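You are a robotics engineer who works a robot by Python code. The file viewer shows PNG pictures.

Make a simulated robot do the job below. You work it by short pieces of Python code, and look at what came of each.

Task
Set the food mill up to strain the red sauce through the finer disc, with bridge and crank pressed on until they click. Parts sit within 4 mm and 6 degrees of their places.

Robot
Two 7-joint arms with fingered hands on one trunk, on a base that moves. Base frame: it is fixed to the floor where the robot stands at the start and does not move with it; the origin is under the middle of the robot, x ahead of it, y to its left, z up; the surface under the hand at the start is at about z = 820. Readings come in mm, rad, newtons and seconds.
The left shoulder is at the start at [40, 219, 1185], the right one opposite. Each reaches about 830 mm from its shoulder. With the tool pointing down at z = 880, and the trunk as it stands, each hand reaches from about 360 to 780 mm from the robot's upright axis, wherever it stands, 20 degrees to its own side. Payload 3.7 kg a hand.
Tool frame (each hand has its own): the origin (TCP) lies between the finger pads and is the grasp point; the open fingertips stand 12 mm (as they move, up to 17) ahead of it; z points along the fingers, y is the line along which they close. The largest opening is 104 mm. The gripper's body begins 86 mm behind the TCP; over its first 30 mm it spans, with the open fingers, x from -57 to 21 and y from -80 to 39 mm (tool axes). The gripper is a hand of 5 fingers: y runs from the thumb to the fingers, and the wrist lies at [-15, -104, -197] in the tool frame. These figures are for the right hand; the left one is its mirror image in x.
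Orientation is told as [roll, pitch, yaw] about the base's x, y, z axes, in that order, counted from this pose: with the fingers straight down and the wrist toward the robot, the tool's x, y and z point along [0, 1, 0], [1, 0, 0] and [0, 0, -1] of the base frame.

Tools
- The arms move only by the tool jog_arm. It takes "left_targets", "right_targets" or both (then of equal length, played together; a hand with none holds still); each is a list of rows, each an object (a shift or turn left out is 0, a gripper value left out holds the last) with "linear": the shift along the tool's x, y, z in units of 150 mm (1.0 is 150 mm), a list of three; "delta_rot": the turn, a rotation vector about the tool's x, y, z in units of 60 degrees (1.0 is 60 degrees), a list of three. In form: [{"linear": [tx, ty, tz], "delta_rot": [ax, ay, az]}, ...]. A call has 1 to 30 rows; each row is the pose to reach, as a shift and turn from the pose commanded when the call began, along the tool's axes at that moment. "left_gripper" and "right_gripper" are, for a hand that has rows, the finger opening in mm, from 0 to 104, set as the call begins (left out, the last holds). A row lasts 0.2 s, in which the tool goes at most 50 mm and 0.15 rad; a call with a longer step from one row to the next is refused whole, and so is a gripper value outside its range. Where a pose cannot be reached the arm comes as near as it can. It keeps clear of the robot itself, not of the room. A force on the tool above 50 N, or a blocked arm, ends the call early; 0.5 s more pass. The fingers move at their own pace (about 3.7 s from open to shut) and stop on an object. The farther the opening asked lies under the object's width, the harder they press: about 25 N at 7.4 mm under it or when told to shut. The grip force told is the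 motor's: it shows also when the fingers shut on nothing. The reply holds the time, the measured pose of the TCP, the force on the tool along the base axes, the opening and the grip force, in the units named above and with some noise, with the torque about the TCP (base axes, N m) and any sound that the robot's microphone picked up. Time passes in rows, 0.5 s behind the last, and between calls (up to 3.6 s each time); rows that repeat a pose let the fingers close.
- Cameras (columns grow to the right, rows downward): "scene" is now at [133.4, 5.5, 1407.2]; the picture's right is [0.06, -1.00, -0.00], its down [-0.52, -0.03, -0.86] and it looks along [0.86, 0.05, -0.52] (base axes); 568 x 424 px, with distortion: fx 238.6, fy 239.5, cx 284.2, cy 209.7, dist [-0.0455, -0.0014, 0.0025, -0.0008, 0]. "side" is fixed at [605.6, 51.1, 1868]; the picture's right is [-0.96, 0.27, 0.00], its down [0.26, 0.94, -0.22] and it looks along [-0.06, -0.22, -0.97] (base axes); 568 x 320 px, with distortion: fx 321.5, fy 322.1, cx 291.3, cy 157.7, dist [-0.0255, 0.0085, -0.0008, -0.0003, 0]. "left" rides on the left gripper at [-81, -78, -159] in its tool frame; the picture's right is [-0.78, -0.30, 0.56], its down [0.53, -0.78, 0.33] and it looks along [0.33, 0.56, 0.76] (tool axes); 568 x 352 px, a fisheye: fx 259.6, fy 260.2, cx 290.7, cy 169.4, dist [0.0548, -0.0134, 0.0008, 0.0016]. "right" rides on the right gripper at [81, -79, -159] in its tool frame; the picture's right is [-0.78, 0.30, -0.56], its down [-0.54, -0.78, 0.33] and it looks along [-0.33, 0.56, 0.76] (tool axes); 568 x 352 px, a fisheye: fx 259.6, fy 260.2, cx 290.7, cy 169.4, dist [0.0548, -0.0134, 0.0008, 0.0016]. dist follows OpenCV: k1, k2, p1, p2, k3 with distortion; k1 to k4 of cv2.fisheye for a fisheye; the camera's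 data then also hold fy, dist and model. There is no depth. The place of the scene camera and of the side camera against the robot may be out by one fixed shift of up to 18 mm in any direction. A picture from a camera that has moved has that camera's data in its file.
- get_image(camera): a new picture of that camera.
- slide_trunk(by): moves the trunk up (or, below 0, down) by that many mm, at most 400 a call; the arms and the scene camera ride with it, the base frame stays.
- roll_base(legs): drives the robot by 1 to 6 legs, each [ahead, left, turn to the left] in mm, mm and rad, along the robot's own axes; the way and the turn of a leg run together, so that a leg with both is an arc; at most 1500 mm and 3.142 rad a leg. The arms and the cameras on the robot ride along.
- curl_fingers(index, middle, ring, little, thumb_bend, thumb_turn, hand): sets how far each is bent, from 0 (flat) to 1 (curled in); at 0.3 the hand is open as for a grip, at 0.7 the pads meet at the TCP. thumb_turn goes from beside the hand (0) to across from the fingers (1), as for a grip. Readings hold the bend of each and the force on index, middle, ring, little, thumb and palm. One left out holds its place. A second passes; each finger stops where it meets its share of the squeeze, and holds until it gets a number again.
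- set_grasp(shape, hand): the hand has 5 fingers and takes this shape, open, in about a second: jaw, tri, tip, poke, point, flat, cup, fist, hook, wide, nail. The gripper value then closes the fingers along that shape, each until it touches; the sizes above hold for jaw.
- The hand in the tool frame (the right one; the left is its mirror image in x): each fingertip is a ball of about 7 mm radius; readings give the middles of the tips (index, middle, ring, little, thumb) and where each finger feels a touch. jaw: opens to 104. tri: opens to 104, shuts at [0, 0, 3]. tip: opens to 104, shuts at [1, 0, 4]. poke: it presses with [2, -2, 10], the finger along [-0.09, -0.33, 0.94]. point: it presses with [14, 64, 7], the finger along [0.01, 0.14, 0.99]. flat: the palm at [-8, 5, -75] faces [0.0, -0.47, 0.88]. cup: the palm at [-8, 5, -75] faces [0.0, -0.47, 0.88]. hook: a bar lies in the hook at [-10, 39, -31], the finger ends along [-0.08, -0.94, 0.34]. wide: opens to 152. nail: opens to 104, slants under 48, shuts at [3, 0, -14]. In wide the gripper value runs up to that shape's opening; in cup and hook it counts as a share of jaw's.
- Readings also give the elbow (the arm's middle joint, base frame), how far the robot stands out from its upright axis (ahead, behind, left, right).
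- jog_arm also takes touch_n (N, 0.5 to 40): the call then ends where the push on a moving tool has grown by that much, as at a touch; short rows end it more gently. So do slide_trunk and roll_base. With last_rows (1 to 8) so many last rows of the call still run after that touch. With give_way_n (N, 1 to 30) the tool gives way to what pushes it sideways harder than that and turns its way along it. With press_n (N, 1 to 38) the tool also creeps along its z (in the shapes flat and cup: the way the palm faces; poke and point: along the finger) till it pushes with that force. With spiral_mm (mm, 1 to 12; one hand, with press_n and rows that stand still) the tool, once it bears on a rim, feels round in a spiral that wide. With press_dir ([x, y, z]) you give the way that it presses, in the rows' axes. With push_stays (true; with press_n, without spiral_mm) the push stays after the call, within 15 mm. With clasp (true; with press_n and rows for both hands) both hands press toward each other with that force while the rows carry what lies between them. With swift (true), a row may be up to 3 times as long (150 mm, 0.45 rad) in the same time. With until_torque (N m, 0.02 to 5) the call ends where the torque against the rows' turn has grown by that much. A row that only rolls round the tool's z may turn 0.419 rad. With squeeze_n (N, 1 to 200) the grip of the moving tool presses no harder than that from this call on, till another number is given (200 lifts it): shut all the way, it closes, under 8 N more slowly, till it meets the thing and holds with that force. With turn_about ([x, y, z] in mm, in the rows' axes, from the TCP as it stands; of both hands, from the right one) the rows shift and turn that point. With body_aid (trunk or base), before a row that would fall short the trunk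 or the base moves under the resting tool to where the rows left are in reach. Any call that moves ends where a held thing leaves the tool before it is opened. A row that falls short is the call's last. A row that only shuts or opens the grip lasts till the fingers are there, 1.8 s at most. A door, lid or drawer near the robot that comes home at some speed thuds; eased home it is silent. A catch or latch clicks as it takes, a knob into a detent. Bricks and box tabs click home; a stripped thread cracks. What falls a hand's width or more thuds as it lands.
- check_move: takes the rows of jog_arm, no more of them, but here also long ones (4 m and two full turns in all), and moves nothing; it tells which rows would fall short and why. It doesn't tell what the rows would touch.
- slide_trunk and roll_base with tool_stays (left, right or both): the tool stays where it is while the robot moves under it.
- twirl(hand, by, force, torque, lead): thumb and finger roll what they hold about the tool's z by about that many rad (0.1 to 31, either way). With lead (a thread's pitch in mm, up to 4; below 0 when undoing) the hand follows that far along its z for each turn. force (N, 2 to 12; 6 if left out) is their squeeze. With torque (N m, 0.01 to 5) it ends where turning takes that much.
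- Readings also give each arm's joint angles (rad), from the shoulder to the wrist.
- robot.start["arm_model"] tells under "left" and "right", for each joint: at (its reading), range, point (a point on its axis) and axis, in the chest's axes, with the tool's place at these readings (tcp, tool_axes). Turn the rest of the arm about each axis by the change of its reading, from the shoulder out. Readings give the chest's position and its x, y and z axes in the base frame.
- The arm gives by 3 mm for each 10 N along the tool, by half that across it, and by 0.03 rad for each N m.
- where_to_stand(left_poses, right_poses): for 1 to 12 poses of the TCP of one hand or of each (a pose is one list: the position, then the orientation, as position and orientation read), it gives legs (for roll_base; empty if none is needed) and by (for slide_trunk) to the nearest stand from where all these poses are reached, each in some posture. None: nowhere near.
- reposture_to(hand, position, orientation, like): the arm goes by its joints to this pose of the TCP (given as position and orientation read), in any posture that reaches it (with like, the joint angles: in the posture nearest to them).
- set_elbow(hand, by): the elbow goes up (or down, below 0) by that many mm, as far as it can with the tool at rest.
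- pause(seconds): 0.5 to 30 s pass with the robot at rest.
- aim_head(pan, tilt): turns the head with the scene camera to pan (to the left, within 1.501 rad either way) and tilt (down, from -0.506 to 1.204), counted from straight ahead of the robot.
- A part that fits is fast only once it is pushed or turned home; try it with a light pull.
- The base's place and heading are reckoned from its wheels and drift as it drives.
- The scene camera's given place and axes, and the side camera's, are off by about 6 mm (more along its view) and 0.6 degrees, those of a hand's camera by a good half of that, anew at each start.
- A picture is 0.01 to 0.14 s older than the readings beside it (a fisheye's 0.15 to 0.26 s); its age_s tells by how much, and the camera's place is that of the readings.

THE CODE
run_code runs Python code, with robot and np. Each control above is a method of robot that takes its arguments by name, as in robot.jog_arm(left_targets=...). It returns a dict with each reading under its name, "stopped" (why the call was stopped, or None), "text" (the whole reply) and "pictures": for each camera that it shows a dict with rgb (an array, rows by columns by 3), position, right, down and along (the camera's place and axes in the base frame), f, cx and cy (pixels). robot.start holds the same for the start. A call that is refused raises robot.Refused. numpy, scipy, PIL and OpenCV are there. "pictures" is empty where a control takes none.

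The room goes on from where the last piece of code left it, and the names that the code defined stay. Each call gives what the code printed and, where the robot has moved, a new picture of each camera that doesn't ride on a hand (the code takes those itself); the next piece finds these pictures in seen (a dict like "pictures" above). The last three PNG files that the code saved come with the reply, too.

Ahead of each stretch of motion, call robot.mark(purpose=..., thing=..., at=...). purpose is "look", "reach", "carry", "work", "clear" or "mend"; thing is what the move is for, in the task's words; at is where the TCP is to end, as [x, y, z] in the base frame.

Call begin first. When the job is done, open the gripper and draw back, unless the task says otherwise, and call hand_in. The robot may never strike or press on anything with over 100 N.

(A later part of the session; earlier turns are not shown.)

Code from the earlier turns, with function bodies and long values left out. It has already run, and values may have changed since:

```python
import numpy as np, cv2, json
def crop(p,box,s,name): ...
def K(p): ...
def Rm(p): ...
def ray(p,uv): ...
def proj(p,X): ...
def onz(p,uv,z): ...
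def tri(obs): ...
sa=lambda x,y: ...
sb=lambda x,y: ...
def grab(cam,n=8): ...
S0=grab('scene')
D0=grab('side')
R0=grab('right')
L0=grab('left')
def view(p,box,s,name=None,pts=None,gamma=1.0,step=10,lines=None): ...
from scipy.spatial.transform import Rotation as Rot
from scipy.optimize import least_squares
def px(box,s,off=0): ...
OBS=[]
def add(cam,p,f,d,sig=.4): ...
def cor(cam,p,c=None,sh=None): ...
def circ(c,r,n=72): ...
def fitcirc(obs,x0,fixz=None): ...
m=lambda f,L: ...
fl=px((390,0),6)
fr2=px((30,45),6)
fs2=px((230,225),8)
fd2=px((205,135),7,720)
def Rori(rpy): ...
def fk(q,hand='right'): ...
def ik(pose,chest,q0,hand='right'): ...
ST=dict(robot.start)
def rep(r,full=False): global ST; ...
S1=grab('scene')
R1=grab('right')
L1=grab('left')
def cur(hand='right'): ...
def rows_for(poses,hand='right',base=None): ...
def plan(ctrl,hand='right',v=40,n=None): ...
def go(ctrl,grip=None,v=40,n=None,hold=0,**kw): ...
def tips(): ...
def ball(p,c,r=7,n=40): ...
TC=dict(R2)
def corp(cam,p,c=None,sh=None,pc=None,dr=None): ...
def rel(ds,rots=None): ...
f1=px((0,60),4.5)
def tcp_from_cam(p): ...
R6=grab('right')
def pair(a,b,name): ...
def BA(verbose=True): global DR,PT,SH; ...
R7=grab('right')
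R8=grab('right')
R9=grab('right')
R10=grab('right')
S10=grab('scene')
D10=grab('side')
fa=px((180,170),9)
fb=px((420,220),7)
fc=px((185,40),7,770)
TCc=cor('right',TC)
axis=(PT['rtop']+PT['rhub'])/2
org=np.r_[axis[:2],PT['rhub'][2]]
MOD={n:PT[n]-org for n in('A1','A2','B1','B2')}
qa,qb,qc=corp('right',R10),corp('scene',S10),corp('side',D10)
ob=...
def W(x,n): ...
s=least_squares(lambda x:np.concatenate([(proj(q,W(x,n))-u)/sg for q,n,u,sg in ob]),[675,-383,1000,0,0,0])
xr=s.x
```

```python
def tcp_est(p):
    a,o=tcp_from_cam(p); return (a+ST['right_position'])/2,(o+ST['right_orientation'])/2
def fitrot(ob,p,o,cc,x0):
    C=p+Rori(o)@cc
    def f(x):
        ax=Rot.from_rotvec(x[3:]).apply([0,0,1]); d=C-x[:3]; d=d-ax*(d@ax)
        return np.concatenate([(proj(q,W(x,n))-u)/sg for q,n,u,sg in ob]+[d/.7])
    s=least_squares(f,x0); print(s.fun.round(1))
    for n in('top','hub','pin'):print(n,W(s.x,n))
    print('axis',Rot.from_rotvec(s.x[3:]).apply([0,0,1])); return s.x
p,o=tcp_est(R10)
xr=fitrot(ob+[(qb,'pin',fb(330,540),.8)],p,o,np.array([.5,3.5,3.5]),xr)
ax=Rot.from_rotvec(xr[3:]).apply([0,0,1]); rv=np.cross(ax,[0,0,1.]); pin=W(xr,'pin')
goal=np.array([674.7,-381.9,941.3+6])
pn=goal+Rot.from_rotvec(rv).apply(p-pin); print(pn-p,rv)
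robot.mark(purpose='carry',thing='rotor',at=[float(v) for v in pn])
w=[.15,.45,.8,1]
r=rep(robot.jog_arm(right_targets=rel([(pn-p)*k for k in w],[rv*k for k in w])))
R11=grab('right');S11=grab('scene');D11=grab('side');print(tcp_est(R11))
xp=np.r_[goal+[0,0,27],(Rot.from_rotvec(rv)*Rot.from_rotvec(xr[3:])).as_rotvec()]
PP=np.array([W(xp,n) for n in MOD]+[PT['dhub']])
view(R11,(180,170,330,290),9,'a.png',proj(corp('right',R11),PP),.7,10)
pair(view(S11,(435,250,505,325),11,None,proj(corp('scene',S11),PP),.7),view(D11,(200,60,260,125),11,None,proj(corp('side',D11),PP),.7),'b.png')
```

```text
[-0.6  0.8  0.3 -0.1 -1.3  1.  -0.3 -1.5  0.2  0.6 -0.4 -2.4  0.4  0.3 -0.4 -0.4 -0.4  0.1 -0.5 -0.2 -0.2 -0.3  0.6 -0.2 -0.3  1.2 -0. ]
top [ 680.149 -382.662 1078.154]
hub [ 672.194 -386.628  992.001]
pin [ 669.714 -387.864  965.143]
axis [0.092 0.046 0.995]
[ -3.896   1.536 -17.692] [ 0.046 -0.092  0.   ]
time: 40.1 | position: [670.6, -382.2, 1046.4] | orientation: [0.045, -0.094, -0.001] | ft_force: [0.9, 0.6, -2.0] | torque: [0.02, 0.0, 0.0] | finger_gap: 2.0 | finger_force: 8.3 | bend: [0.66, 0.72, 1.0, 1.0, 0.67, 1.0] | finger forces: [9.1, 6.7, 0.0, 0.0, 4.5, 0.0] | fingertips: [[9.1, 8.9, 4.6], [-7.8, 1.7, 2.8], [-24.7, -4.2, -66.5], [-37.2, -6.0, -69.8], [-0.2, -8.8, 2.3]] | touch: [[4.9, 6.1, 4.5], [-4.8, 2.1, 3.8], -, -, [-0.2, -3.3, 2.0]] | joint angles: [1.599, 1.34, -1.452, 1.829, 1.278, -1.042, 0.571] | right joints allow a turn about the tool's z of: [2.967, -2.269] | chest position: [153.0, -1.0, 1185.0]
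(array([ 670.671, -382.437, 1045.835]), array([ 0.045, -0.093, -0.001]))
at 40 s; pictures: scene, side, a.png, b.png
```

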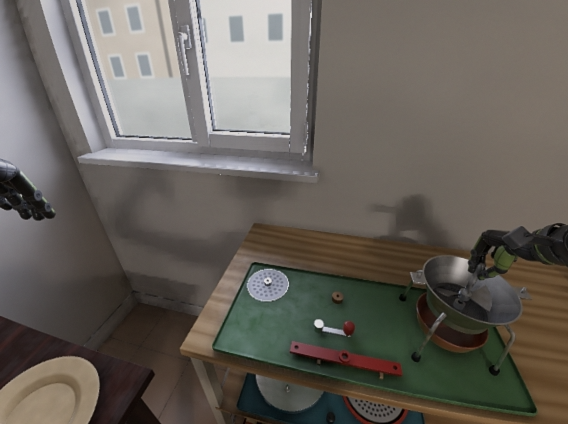

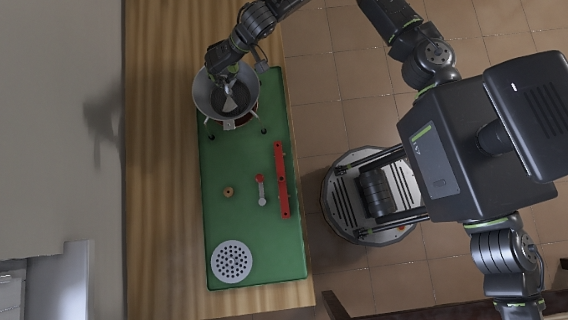

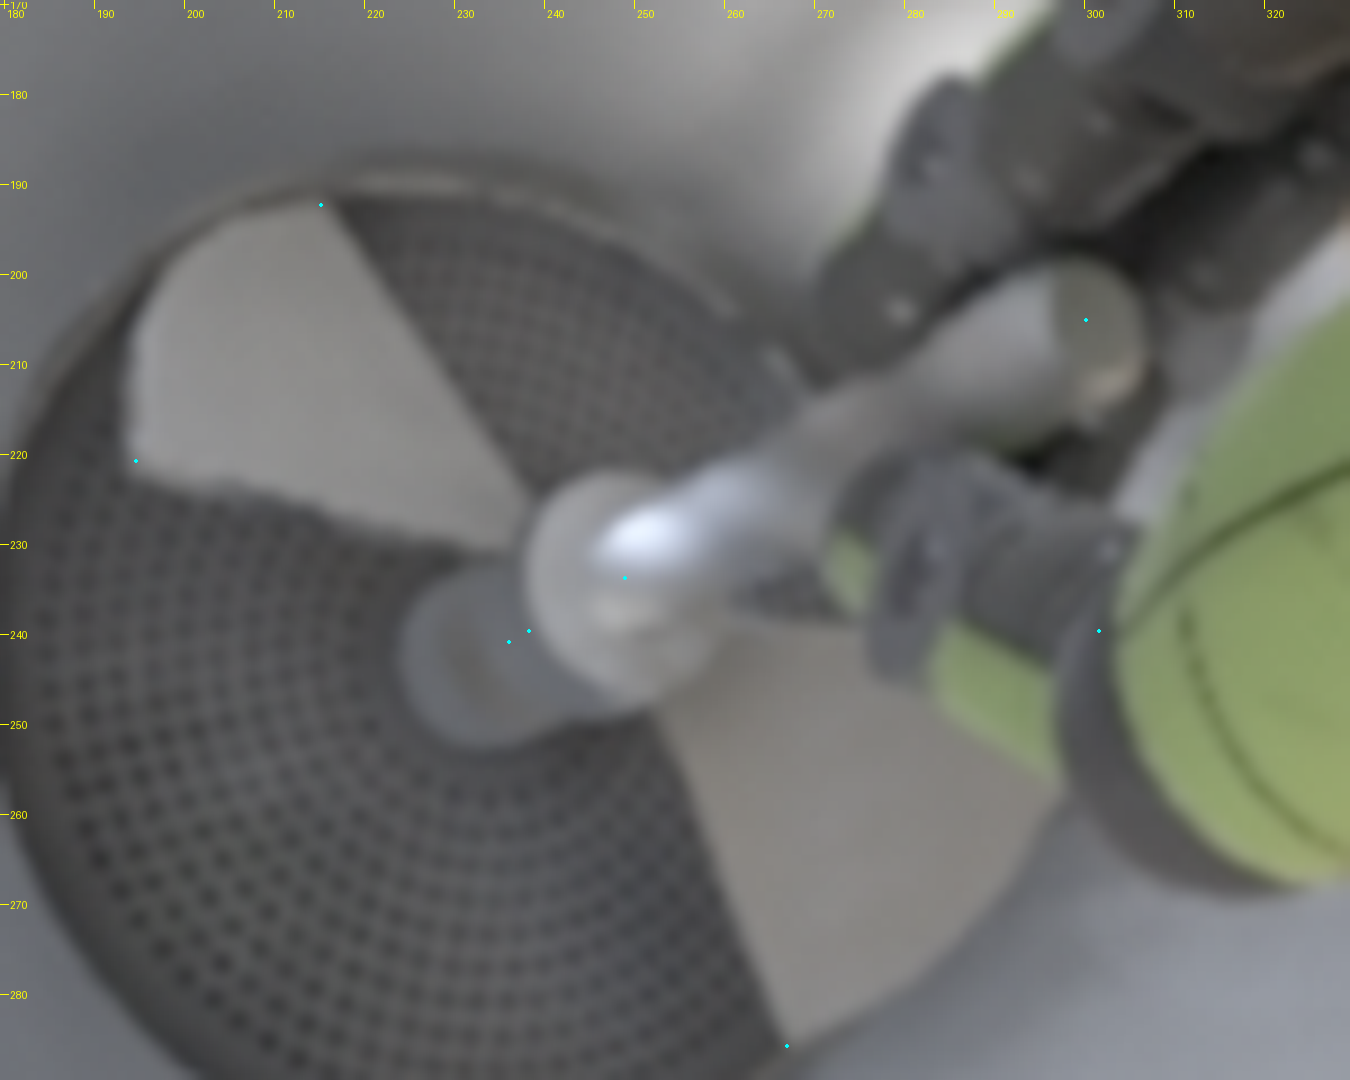

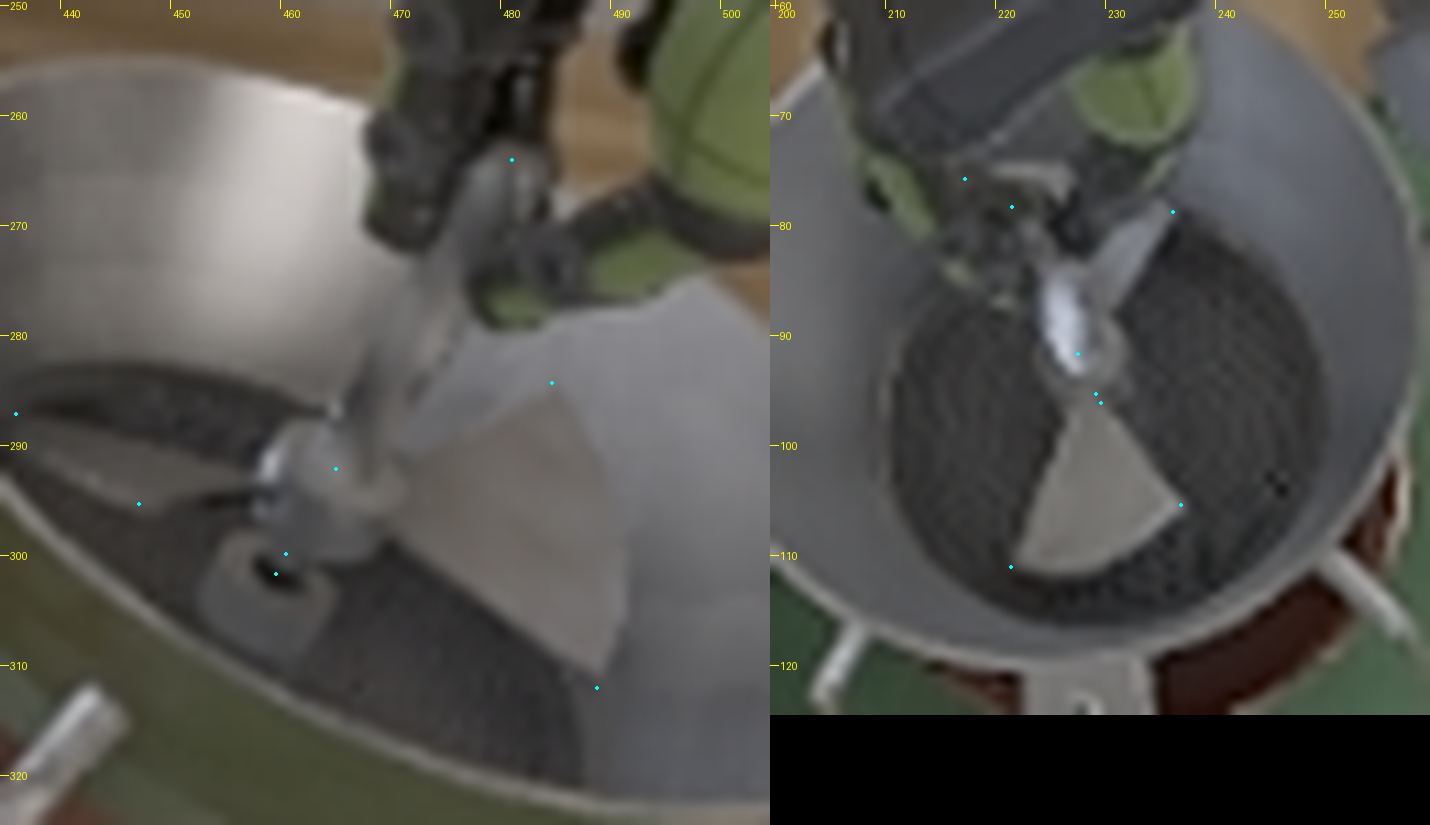

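```python
robot.mark(purpose='carry',thing='rotor',at=[670.7,-382.2,1027])
r=rep(robot.jog_arm(right_targets=rel([[0,.2,-d] for d in [2,4,5.5,7,8.5,10.5,12.5,14.5,16,17.5,18.5,19.5,20.5,21.5,22.5]]),touch_n=3))
R12=grab('right');S12=grab('scene');D12=grab('side');print(tcp_est(R12))
xp[2]=955.6
PP=np.array([W(xp,n) for n in MOD]+[PT['dhub']])
view(R12,(180,170,330,290),9,'a.png',proj(corp('right',R12),PP),.7,10)
pair(view(S12,(435,250,505,325),11,None,proj(corp('scene',S12),PP),.7),view(D12,(200,60,260,125),11,None,proj(corp('side',D12),PP),.7),'b.png')
```

```text
time: 43.8 | position: [670.8, -383.3, 1023.4] | orientation: [0.045, -0.095, 0.001] | ft_force: [0.6, -0.7, 0.4] | torque: [0.0, -0.01, 0.02] | finger_gap: 1.9 | finger_force: 8.0 | bend: [0.66, 0.72, 1.0, 1.0, 0.68, 1.0] | finger forces: [9.4, 7.7, 0.0, 0.0, 4.8, 0.0] | fingertips: [[9.1, 8.9, 4.6], [-7.8, 1.7, 2.8], [-24.7, -4.2, -66.5], [-37.2, -6.0, -69.8], [-0.2, -8.8, 2.3]] | touch: [[6.1, 6.0, 5.4], [-4.0, 2.1, 4.2], -, -, [0.5, -2.4, 2.1]] | joint angles: [1.553, 1.347, -1.466, 1.836, 1.244, -0.99, 0.588] | right joints allow a turn about the tool's z of: [2.793, -2.967] | chest position: [152.8, -1.0, 1185.0] | stopped in row 15 (right hand): the force on the tool changed by as much as was asked; the commanded pose now lies on the row's line, as far along as the tool got
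(array([ 670.843, -383.058, 1023.843]), array([ 0.045, -0.095,  0.   ]))
at 44 s; pictures: scene, side, a.png, b.png
```

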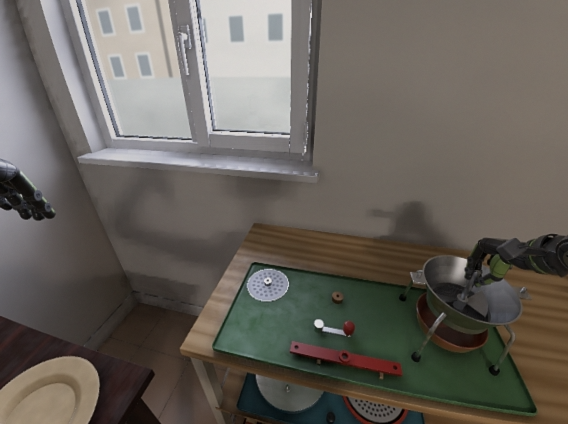

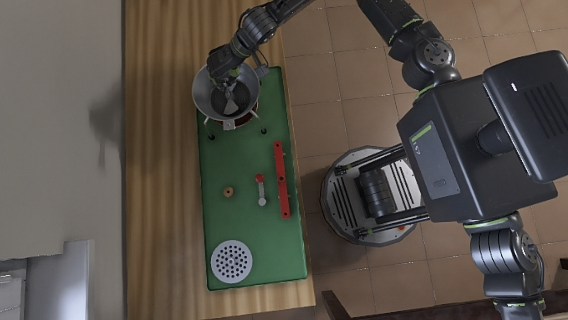

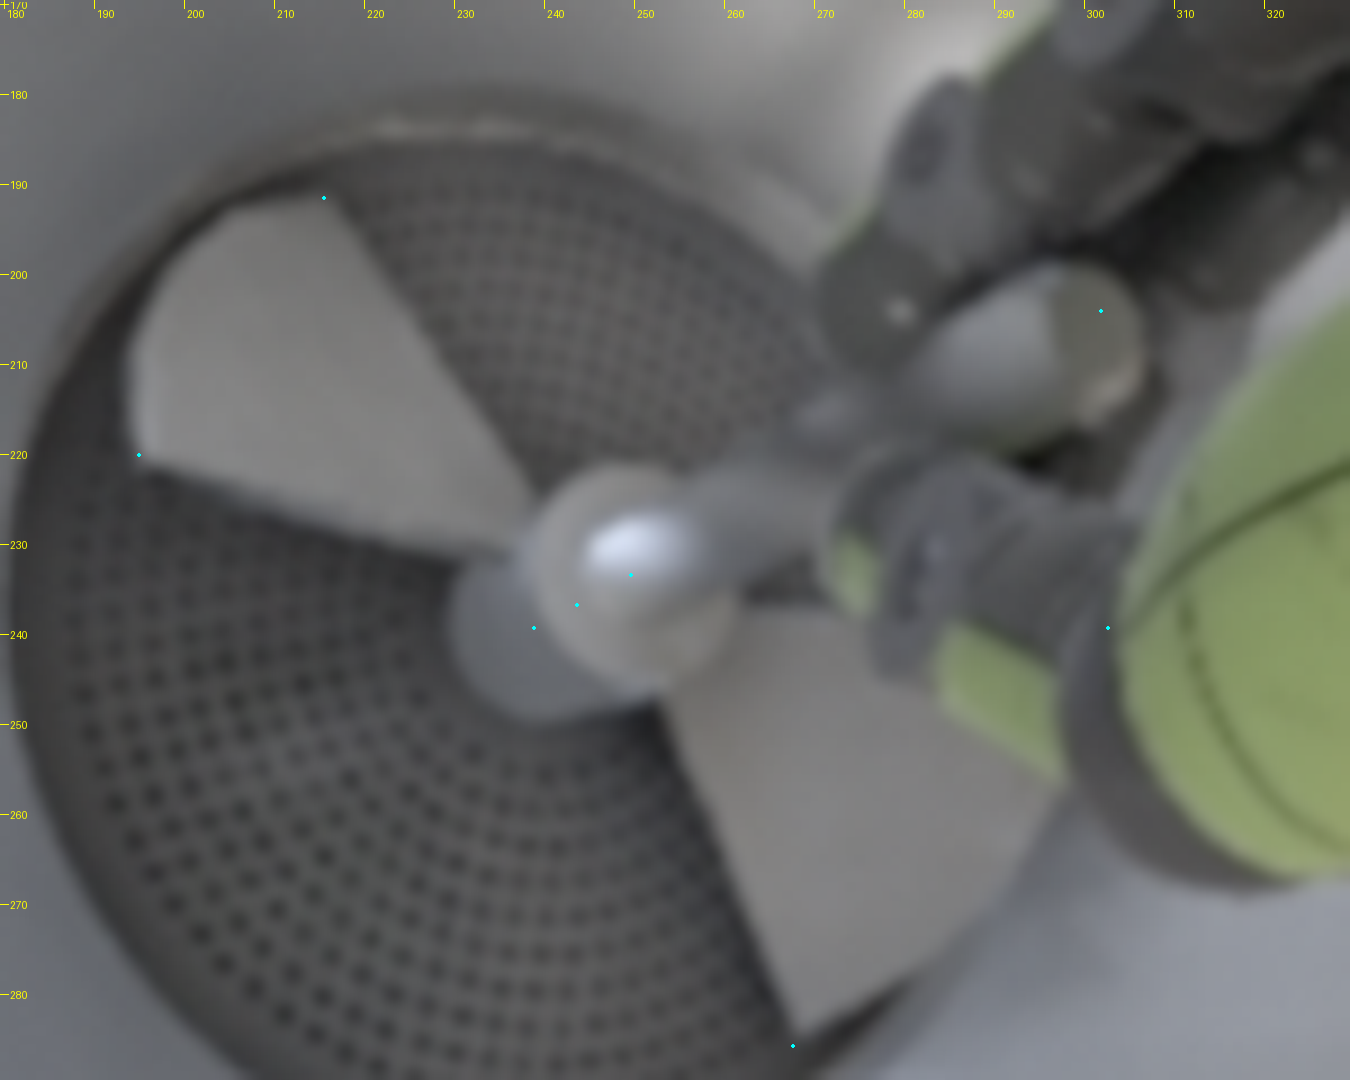

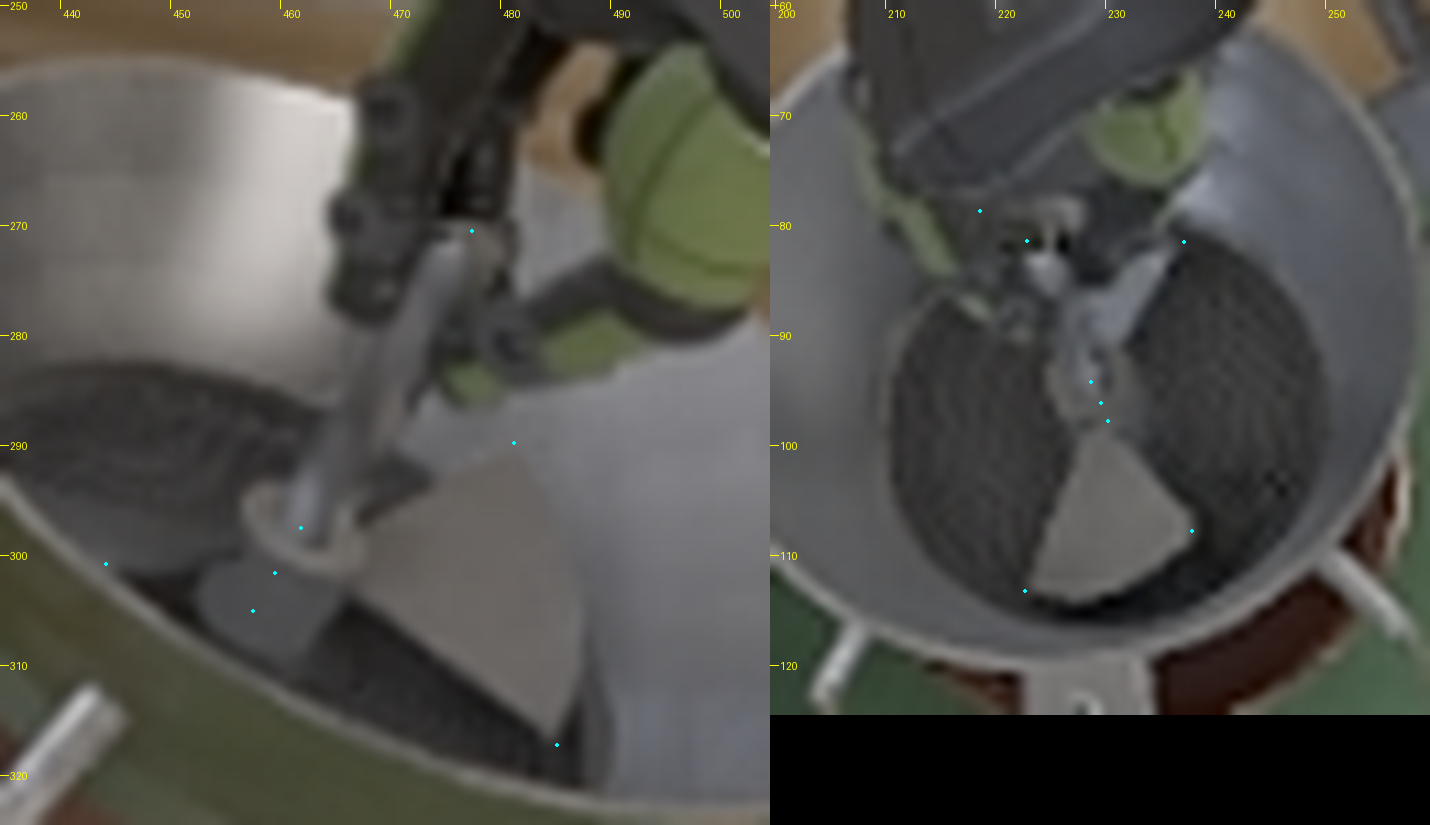

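```python
robot.mark(purpose='clear',thing='rotor',at=[672,-381,1075])
p,o=tcp_est(R12);a=np.r_[ST['right_position'],ST['right_orientation']];b=np.array([672,-381,1075,0,0,-.157])
Q=[a,a,a,a]+[np.r_[a[:3]+(b-a)[:3]*k,a[3:]+(b-a)[3:]*j] for k,j in[(.05,0),(.2,.05),(.5,.35),(.82,.75),(1,1)]]
r=rep(robot.jog_arm(right_targets=rows_for(Q),right_gripper=46))
R13=grab('right');S13=grab('scene');D13=grab('side');print(tcp_est(R13))
pts=np.array([PT[n] for n in('pL','pR','tLf','tLn','tRn','fNL','dhub')]+[[674.7,-381.9,1040]])
view(R13,(90,100,370,340),5,'a.png',proj(corp('right',R13),pts),.8,20)
pair(view(S13,(400,245,545,335),6,None,proj(corp('scene',S13),pts),.7),view(D13,(185,40,275,145),7,None,proj(corp('side',D13),pts),.7),'b.png')
```

```text
time: 47.0 | position: [670.4, -379.9, 1076.7] | orientation: [-0.001, 0.006, -0.165] | ft_force: [0.3, -0.5, 0.6] | torque: [-0.01, 0.02, -0.01] | finger_gap: 45.2 | finger_force: 0.1 | bend: [0.52, 0.52, 0.95, 0.96, 0.54, 1.0] | finger forces: [0.0, 0.0, 0.0, 0.1, 0.1, 0.0] | fingertips: [[9.3, 30.0, 3.7], [-8.1, 30.0, 4.3], [-24.9, -6.9, -55.5], [-36.3, -8.1, -62.0], [0.5, -31.2, 3.0]] | joint angles: [1.676, 1.227, -1.403, 1.775, 1.241, -1.333, 0.719] | right joints allow a turn about the tool's z of: [2.443, -2.094] | chest position: [153.0, -0.6, 1185.0]
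(array([ 670.384, -379.842, 1077.039]), array([-0.001,  0.006, -0.164]))
at 47 s; pictures: scene, side, a.png, b.png
```

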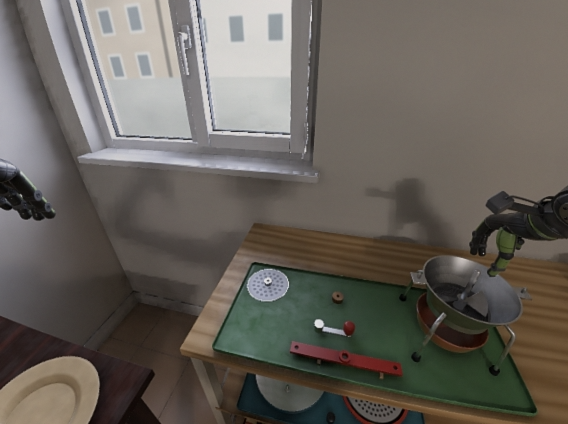

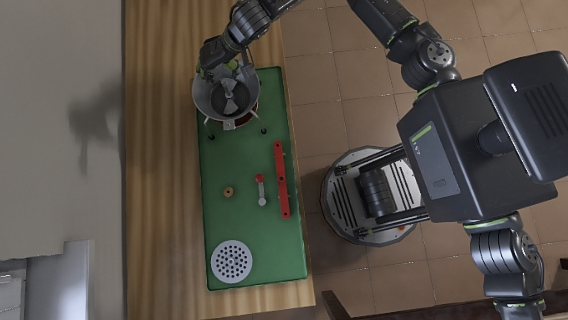

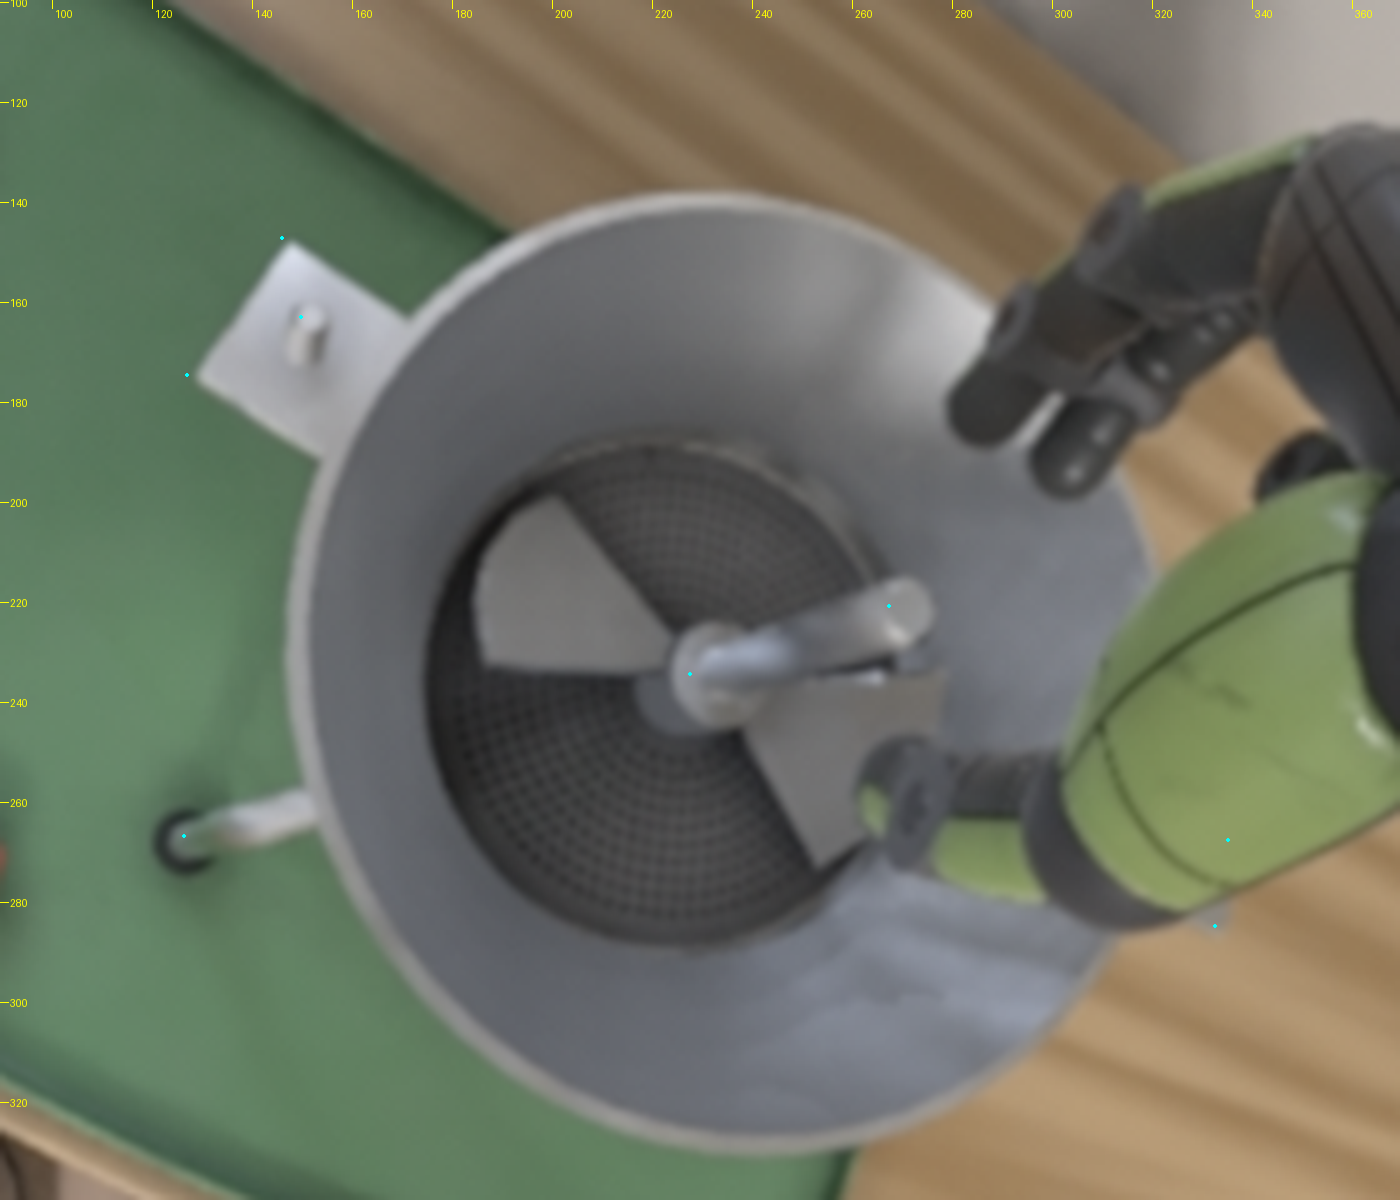

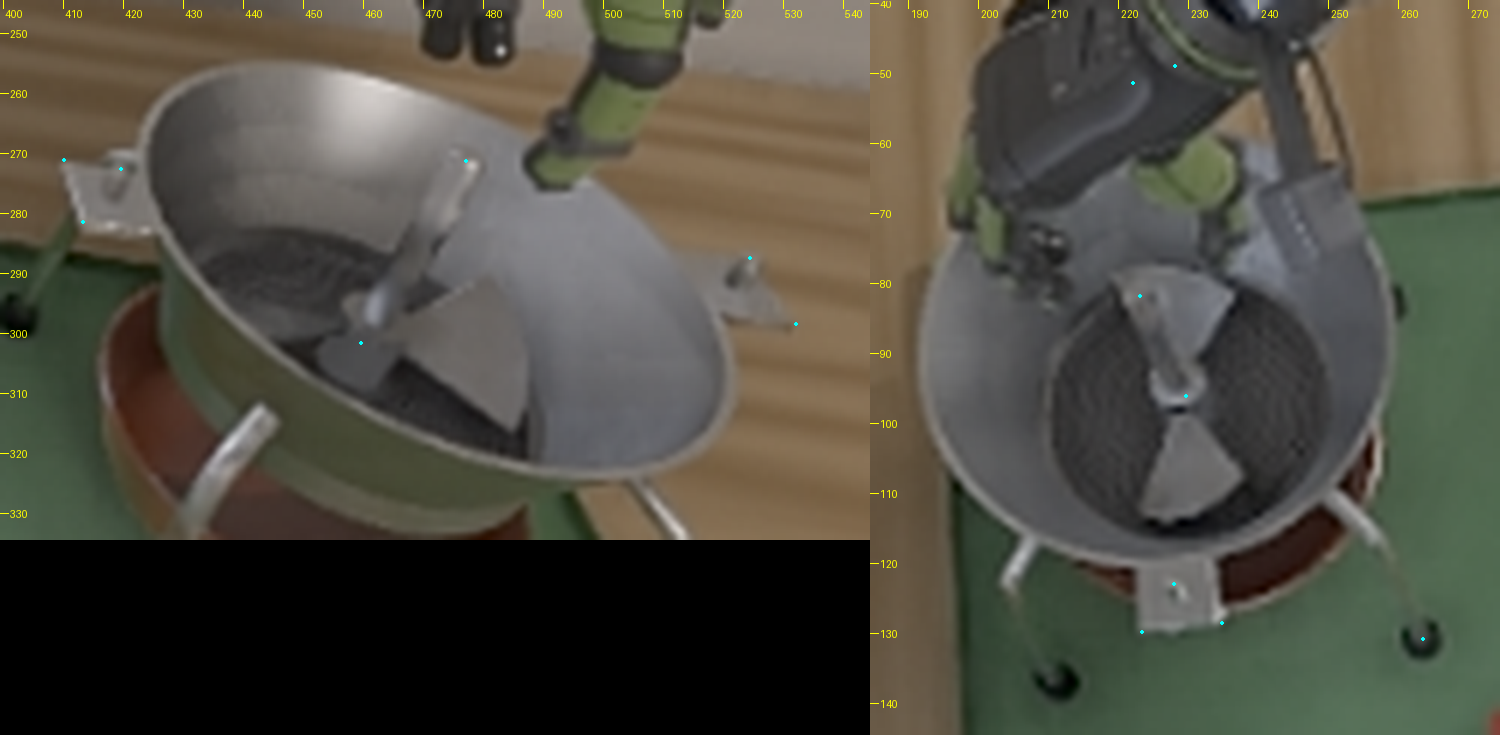

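```python
OBS[:]=[o for o in OBS if not(o[1] is S1 and o[2]=='pL')]
add('right',R13,px((90,100),5),dict(tLf=(291,240),tLn=(195,378),pL=(312,318),fNL=(187,842),mtop=(908,609),mhub=(720,673)),.4)
add('scene',S13,px((400,245),6),dict(tLf=(62,161),pR=(750,259),tRn=(797,329),mtop=(463,162)),.6)
add('side',D13,px((185,40),7,870),dict(mtop=(1138,296),mhub=(1177,383)),.6)
robot.mark(purpose='reach',thing='bridge',at=[588.5,-108.2,878])
r=go([[625,-220,1085,0,0,-.157],[588.5,-108.2,1010,0,0,-.157],[588.5,-108.2,878,0,0,-.157]],v=38,grip=42)
R14=grab('right');S14=grab('scene');D14=grab('side');print(tcp_est(R14))
pts=np.array([PT[n] for n in('bL','bR','bC','chub','fNL','knob')])
view(R14,(100,90,400,340),4.8,'a.png',proj(corp('right',R14),pts),.8,20)
```

```text
time: 50.7 | position: [588.9, -107.3, 878.2] | orientation: [-0.002, -0.007, -0.153] | ft_force: [0.4, -0.2, -0.3] | torque: [-0.02, -0.01, 0.0] | finger_gap: 42.4 | finger_force: 0.1 | bend: [0.54, 0.54, 0.95, 0.96, 0.53, 1.0] | finger forces: [0.0, 0.0, 0.0, 0.1, 0.1, 0.0] | fingertips: [[9.6, 28.1, 3.7], [-7.9, 28.4, 4.1], [-24.9, -6.9, -55.5], [-36.9, -7.5, -61.9], [0.1, -29.1, 2.5]] | joint angles: [1.356, 0.646, -1.731, 2.136, 0.616, -1.518, 1.745] | right joints allow a turn about the tool's z of: [1.396, -1.222] | chest position: [153.8, 2.6, 1185.0]
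(array([ 589.046, -107.427,  878.695]), array([-0.003, -0.006, -0.153]))
at 51 s; pictures: scene, side, a.png
```

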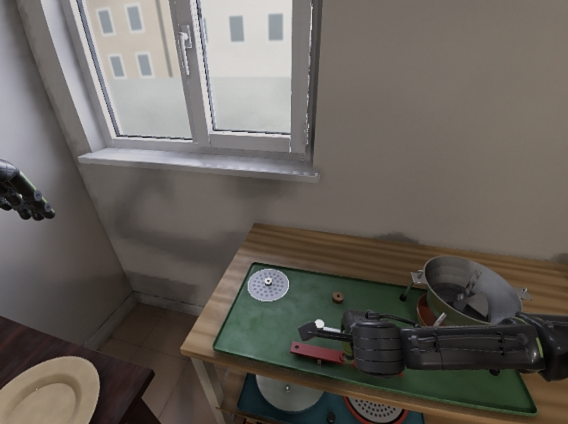

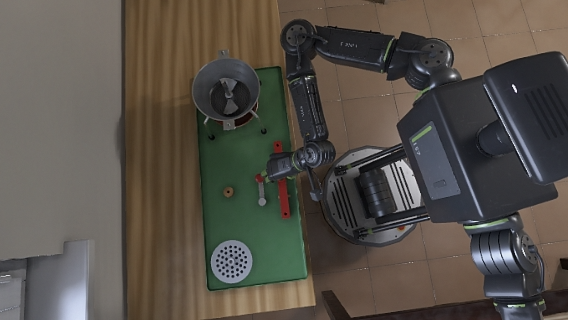

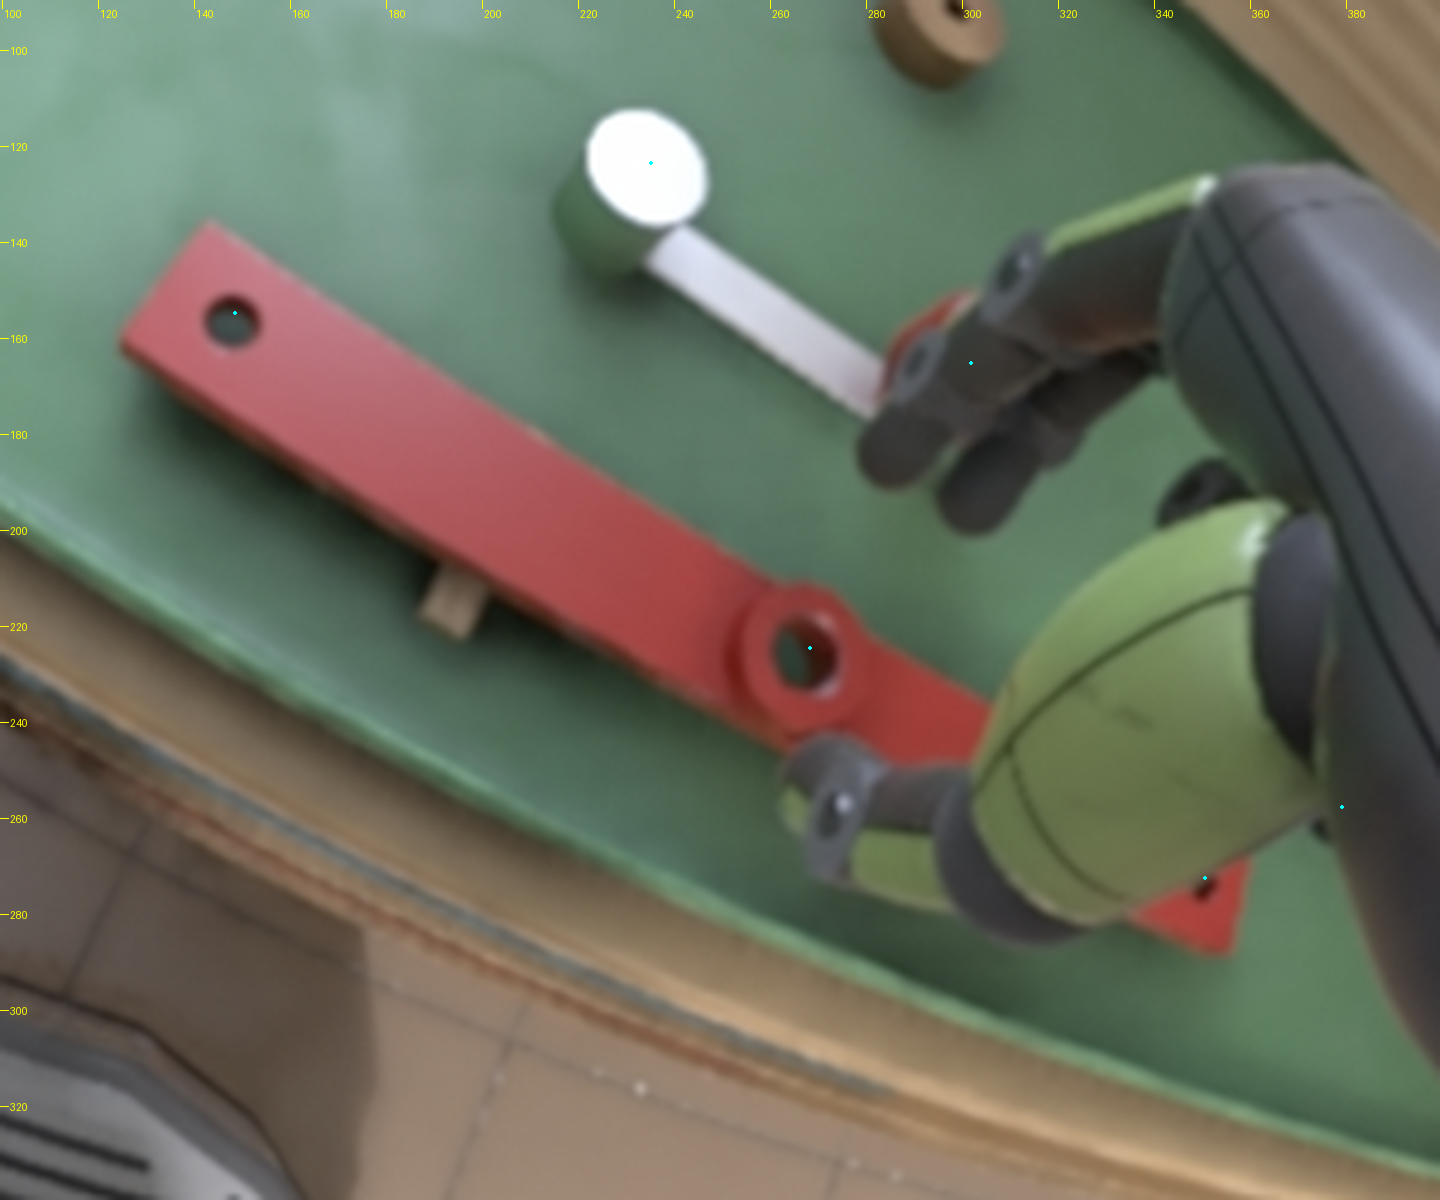

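```python
f14=px((100,90),4.8)
add('right',R14,f14,dict(bL=(233,322),bC=(807,653),chub=(647,167)),.4);add('right',R14,f14,dict(bR=(1204,886)),.8)
BA()
TCc=cor('right',TC);q=corp('right',R14);z=PT['bL'][2]
print('corners',onz(q,np.array(m(f14,[(210,217),(120,340),(1231,954)])),z))
print('hole',fitcirc([(q,m(f14,[(204,322),(262,322),(233,294),(233,350)]))],[*PT['bL'],4],z),'centre',fitcirc([(q,m(f14,[(772,650),(842,657),(803,613),(811,694)]))],[*PT['bC'],6],PT['bC'][2]),'boss',fitcirc([(q,m(f14,[(741,650),(872,657),(800,581),(815,733)]))],[*PT['bC'],6],PT['bC'][2]))
for n,u in dict(bL=(233,322),bC=(807,653),bR=(1204,886)).items(): print(n,onz(TCc,f14(*u),878.7-PT[n][2]))
```

```text
cost 51.34895069911191 262 SH [1.217 5.577 1.661] DR [ 0.042 -0.409  0.   ]
scene [-0.569 -1.117  3.11 ] [-0.119  0.549  0.498]
side [ 1.305 -0.205  0.552] [ 0.258 -0.302 -0.103]
left [-0.852 -1.293 -0.785] [-0.052 -0.132  0.228]
right [-0.598 -0.196 -1.569] [ 0.004 -0.17  -0.127]
A1 [797.8 -69.  831.8] [1.5 0.8 3.1] 0.3
A2 [746.7 -60.1 862.6] [1.2 0.8 2.9] 0.9
B1 [ 780.5 -167.2  864.9] [1.3 0.9 2. ] 0.6
B2 [ 729.7 -160.   830.7] [1.  0.9 1.6] 0.4
bC [ 588.2 -108.   848.6] [0.9 0.7 1.2] 0.2
bL [605.9   3.1 840.1] [0.9 0.7 1. ] 0.3
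bR [ 570.6 -219.9  840.1] [0.9 0.8 1. ] 0.6
chub [667.  -53.1 846.8] [0.9 0.7 1. ] 0.3
coarse [806.6  97.3 841.6] [1.  0.9 0.7] 0.3
dhub [ 674.3 -382.   941.4] [0.9 0.8 0.9] 0.4
fFL [ 776.5 -309.5  829.7] [1.1 1.  1.4] 0.2
fNL [ 601.3 -282.   829.7] [0.9 0.8 1.4] 0.4
fNR [ 574.7 -456.6  829.7] [1.2 1.3 1.4] 0.2
fine [659.6 119.8 841.5] [0.9 0.7 0.6] 0.2
knob [ 655.3 -127.6  853.6] [1.  0.8 1.6] 0.4
mhub [ 675.3 -385.1  948.6] [2.4 3.5 9.6] 0.2
mtop [ 675.5 -384.5 1038.9] [1.3 1.7 2.8] 0.7
pL [ 692.6 -271.4 1012.5] [0.9 0.7 1.3] 1.3
pR [ 657.7 -493.  1012.5] [1.1 1.5 1.4] 0.6
rhub [ 763.5 -113.5  855.6] [1.1 0.8 1.7] 0.4
rtop [ 763.6 -113.6  942.4] [0.9 0.7 1.2] 0.3
tLf [ 710.7 -260.6  998.6] [0.9 0.7 1. ] 0.5
tLn [ 678.5 -255.6  998.6] [0.8 0.7 1. ] 0.7
tRn [ 639.3 -504.9  998.4] [1.1 1.7 1.8] 0.4
corners [[ 620.971   14.547  840.091]
 [ 594.579   18.229  840.091]
 [ 556.159 -231.405  840.091]]
hole (array([605.7,   2.9, 840.1,   4.9]), np.float64(0.03)) centre (array([ 588.2, -108.1,  848.6,    7.2]), np.float64(0.08)) boss (array([ 587.7, -108.4,  848.6,   13.4]), np.float64(0.15))
bL [111.729  -1.641  38.609]
bC [-0.109 -2.089 30.124]
bR [-113.149   -3.098   38.566]
at 51 s; pictures: none, as the robot has not moved
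```

```python
robot.mark(purpose='reach',thing='bridge',at=[587.8,-107.7,839.5])
w=np.array([.1,.32,.6,.82,.95,1])
r=rep(robot.jog_arm(right_targets=rel([np.array([-1.2,-.2,-39])*k for k in w],[np.array([.003,.006,-.005])*k for k in w]),right_gripper=37))
r=rep(robot.jog_arm(right_targets=rel([[0,0,0]]*4),right_gripper=0,squeeze_n=16))
R15=grab('right');print(tcp_est(R15))
view(R15,(100,90,400,340),4.8,'a.png',proj(TCc,np.array(ST['right_fingertips'])),.8,20)
```

```text
time: 52.2 | position: [588.2, -108.2, 837.7] | orientation: [0.001, 0.001, -0.153] | ft_force: [0.2, -0.4, -0.5] | torque: [0.0, 0.0, -0.02] | finger_gap: 36.3 | finger_force: 0.0 | bend: [0.56, 0.56, 0.95, 0.96, 0.56, 1.0] | finger forces: [0.0, 0.0, 0.1, 0.1, 0.0, 0.0] | fingertips: [[8.5, 25.9, 4.8], [-8.5, 25.9, 3.7], [-24.9, -6.9, -55.5], [-36.2, -8.0, -62.0], [0.7, -26.7, 3.5]] | joint angles: [1.269, 0.634, -1.77, 2.077, 0.518, -1.461, 1.766] | right joints allow a turn about the tool's z of: [1.571, -1.222] | chest position: [153.8, 2.6, 1185.0]
time: 53.9 | position: [588.0, -108.4, 837.8] | orientation: [0.001, -0.001, -0.153] | ft_force: [0.6, 0.9, -0.1] | mean force: [-0.17, -0.1, -0.05] | torque: [0.05, 0.02, 0.0] | finger_gap: 20.7 | finger_force: 15.9 | bend: [0.62, 0.63, 1.0, 1.0, 0.61, 1.0] | finger forces: [7.2, 7.2, 0.0, 0.1, 14.1, 0.0] | fingertips: [[9.6, 17.2, 3.9], [-8.9, 16.5, 3.9], [-24.3, -7.7, -62.9], [-36.9, -8.0, -68.4], [-0.9, -18.8, 2.5]] | touch: [[8.9, 12.9, 4.1], [-8.7, 12.4, 3.7], -, -, [0.4, -14.2, 2.4]] | joint angles: [1.288, 0.632, -1.791, 2.079, 0.525, -1.454, 1.78] | right joints allow a turn about the tool's z of: [1.571, -1.222] | chest position: [153.8, 2.5, 1184.7]
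(array([ 588.366, -108.445,  838.536]), array([ 0.001, -0.001, -0.154]))
at 54 s; pictures: scene, side, a.png
```

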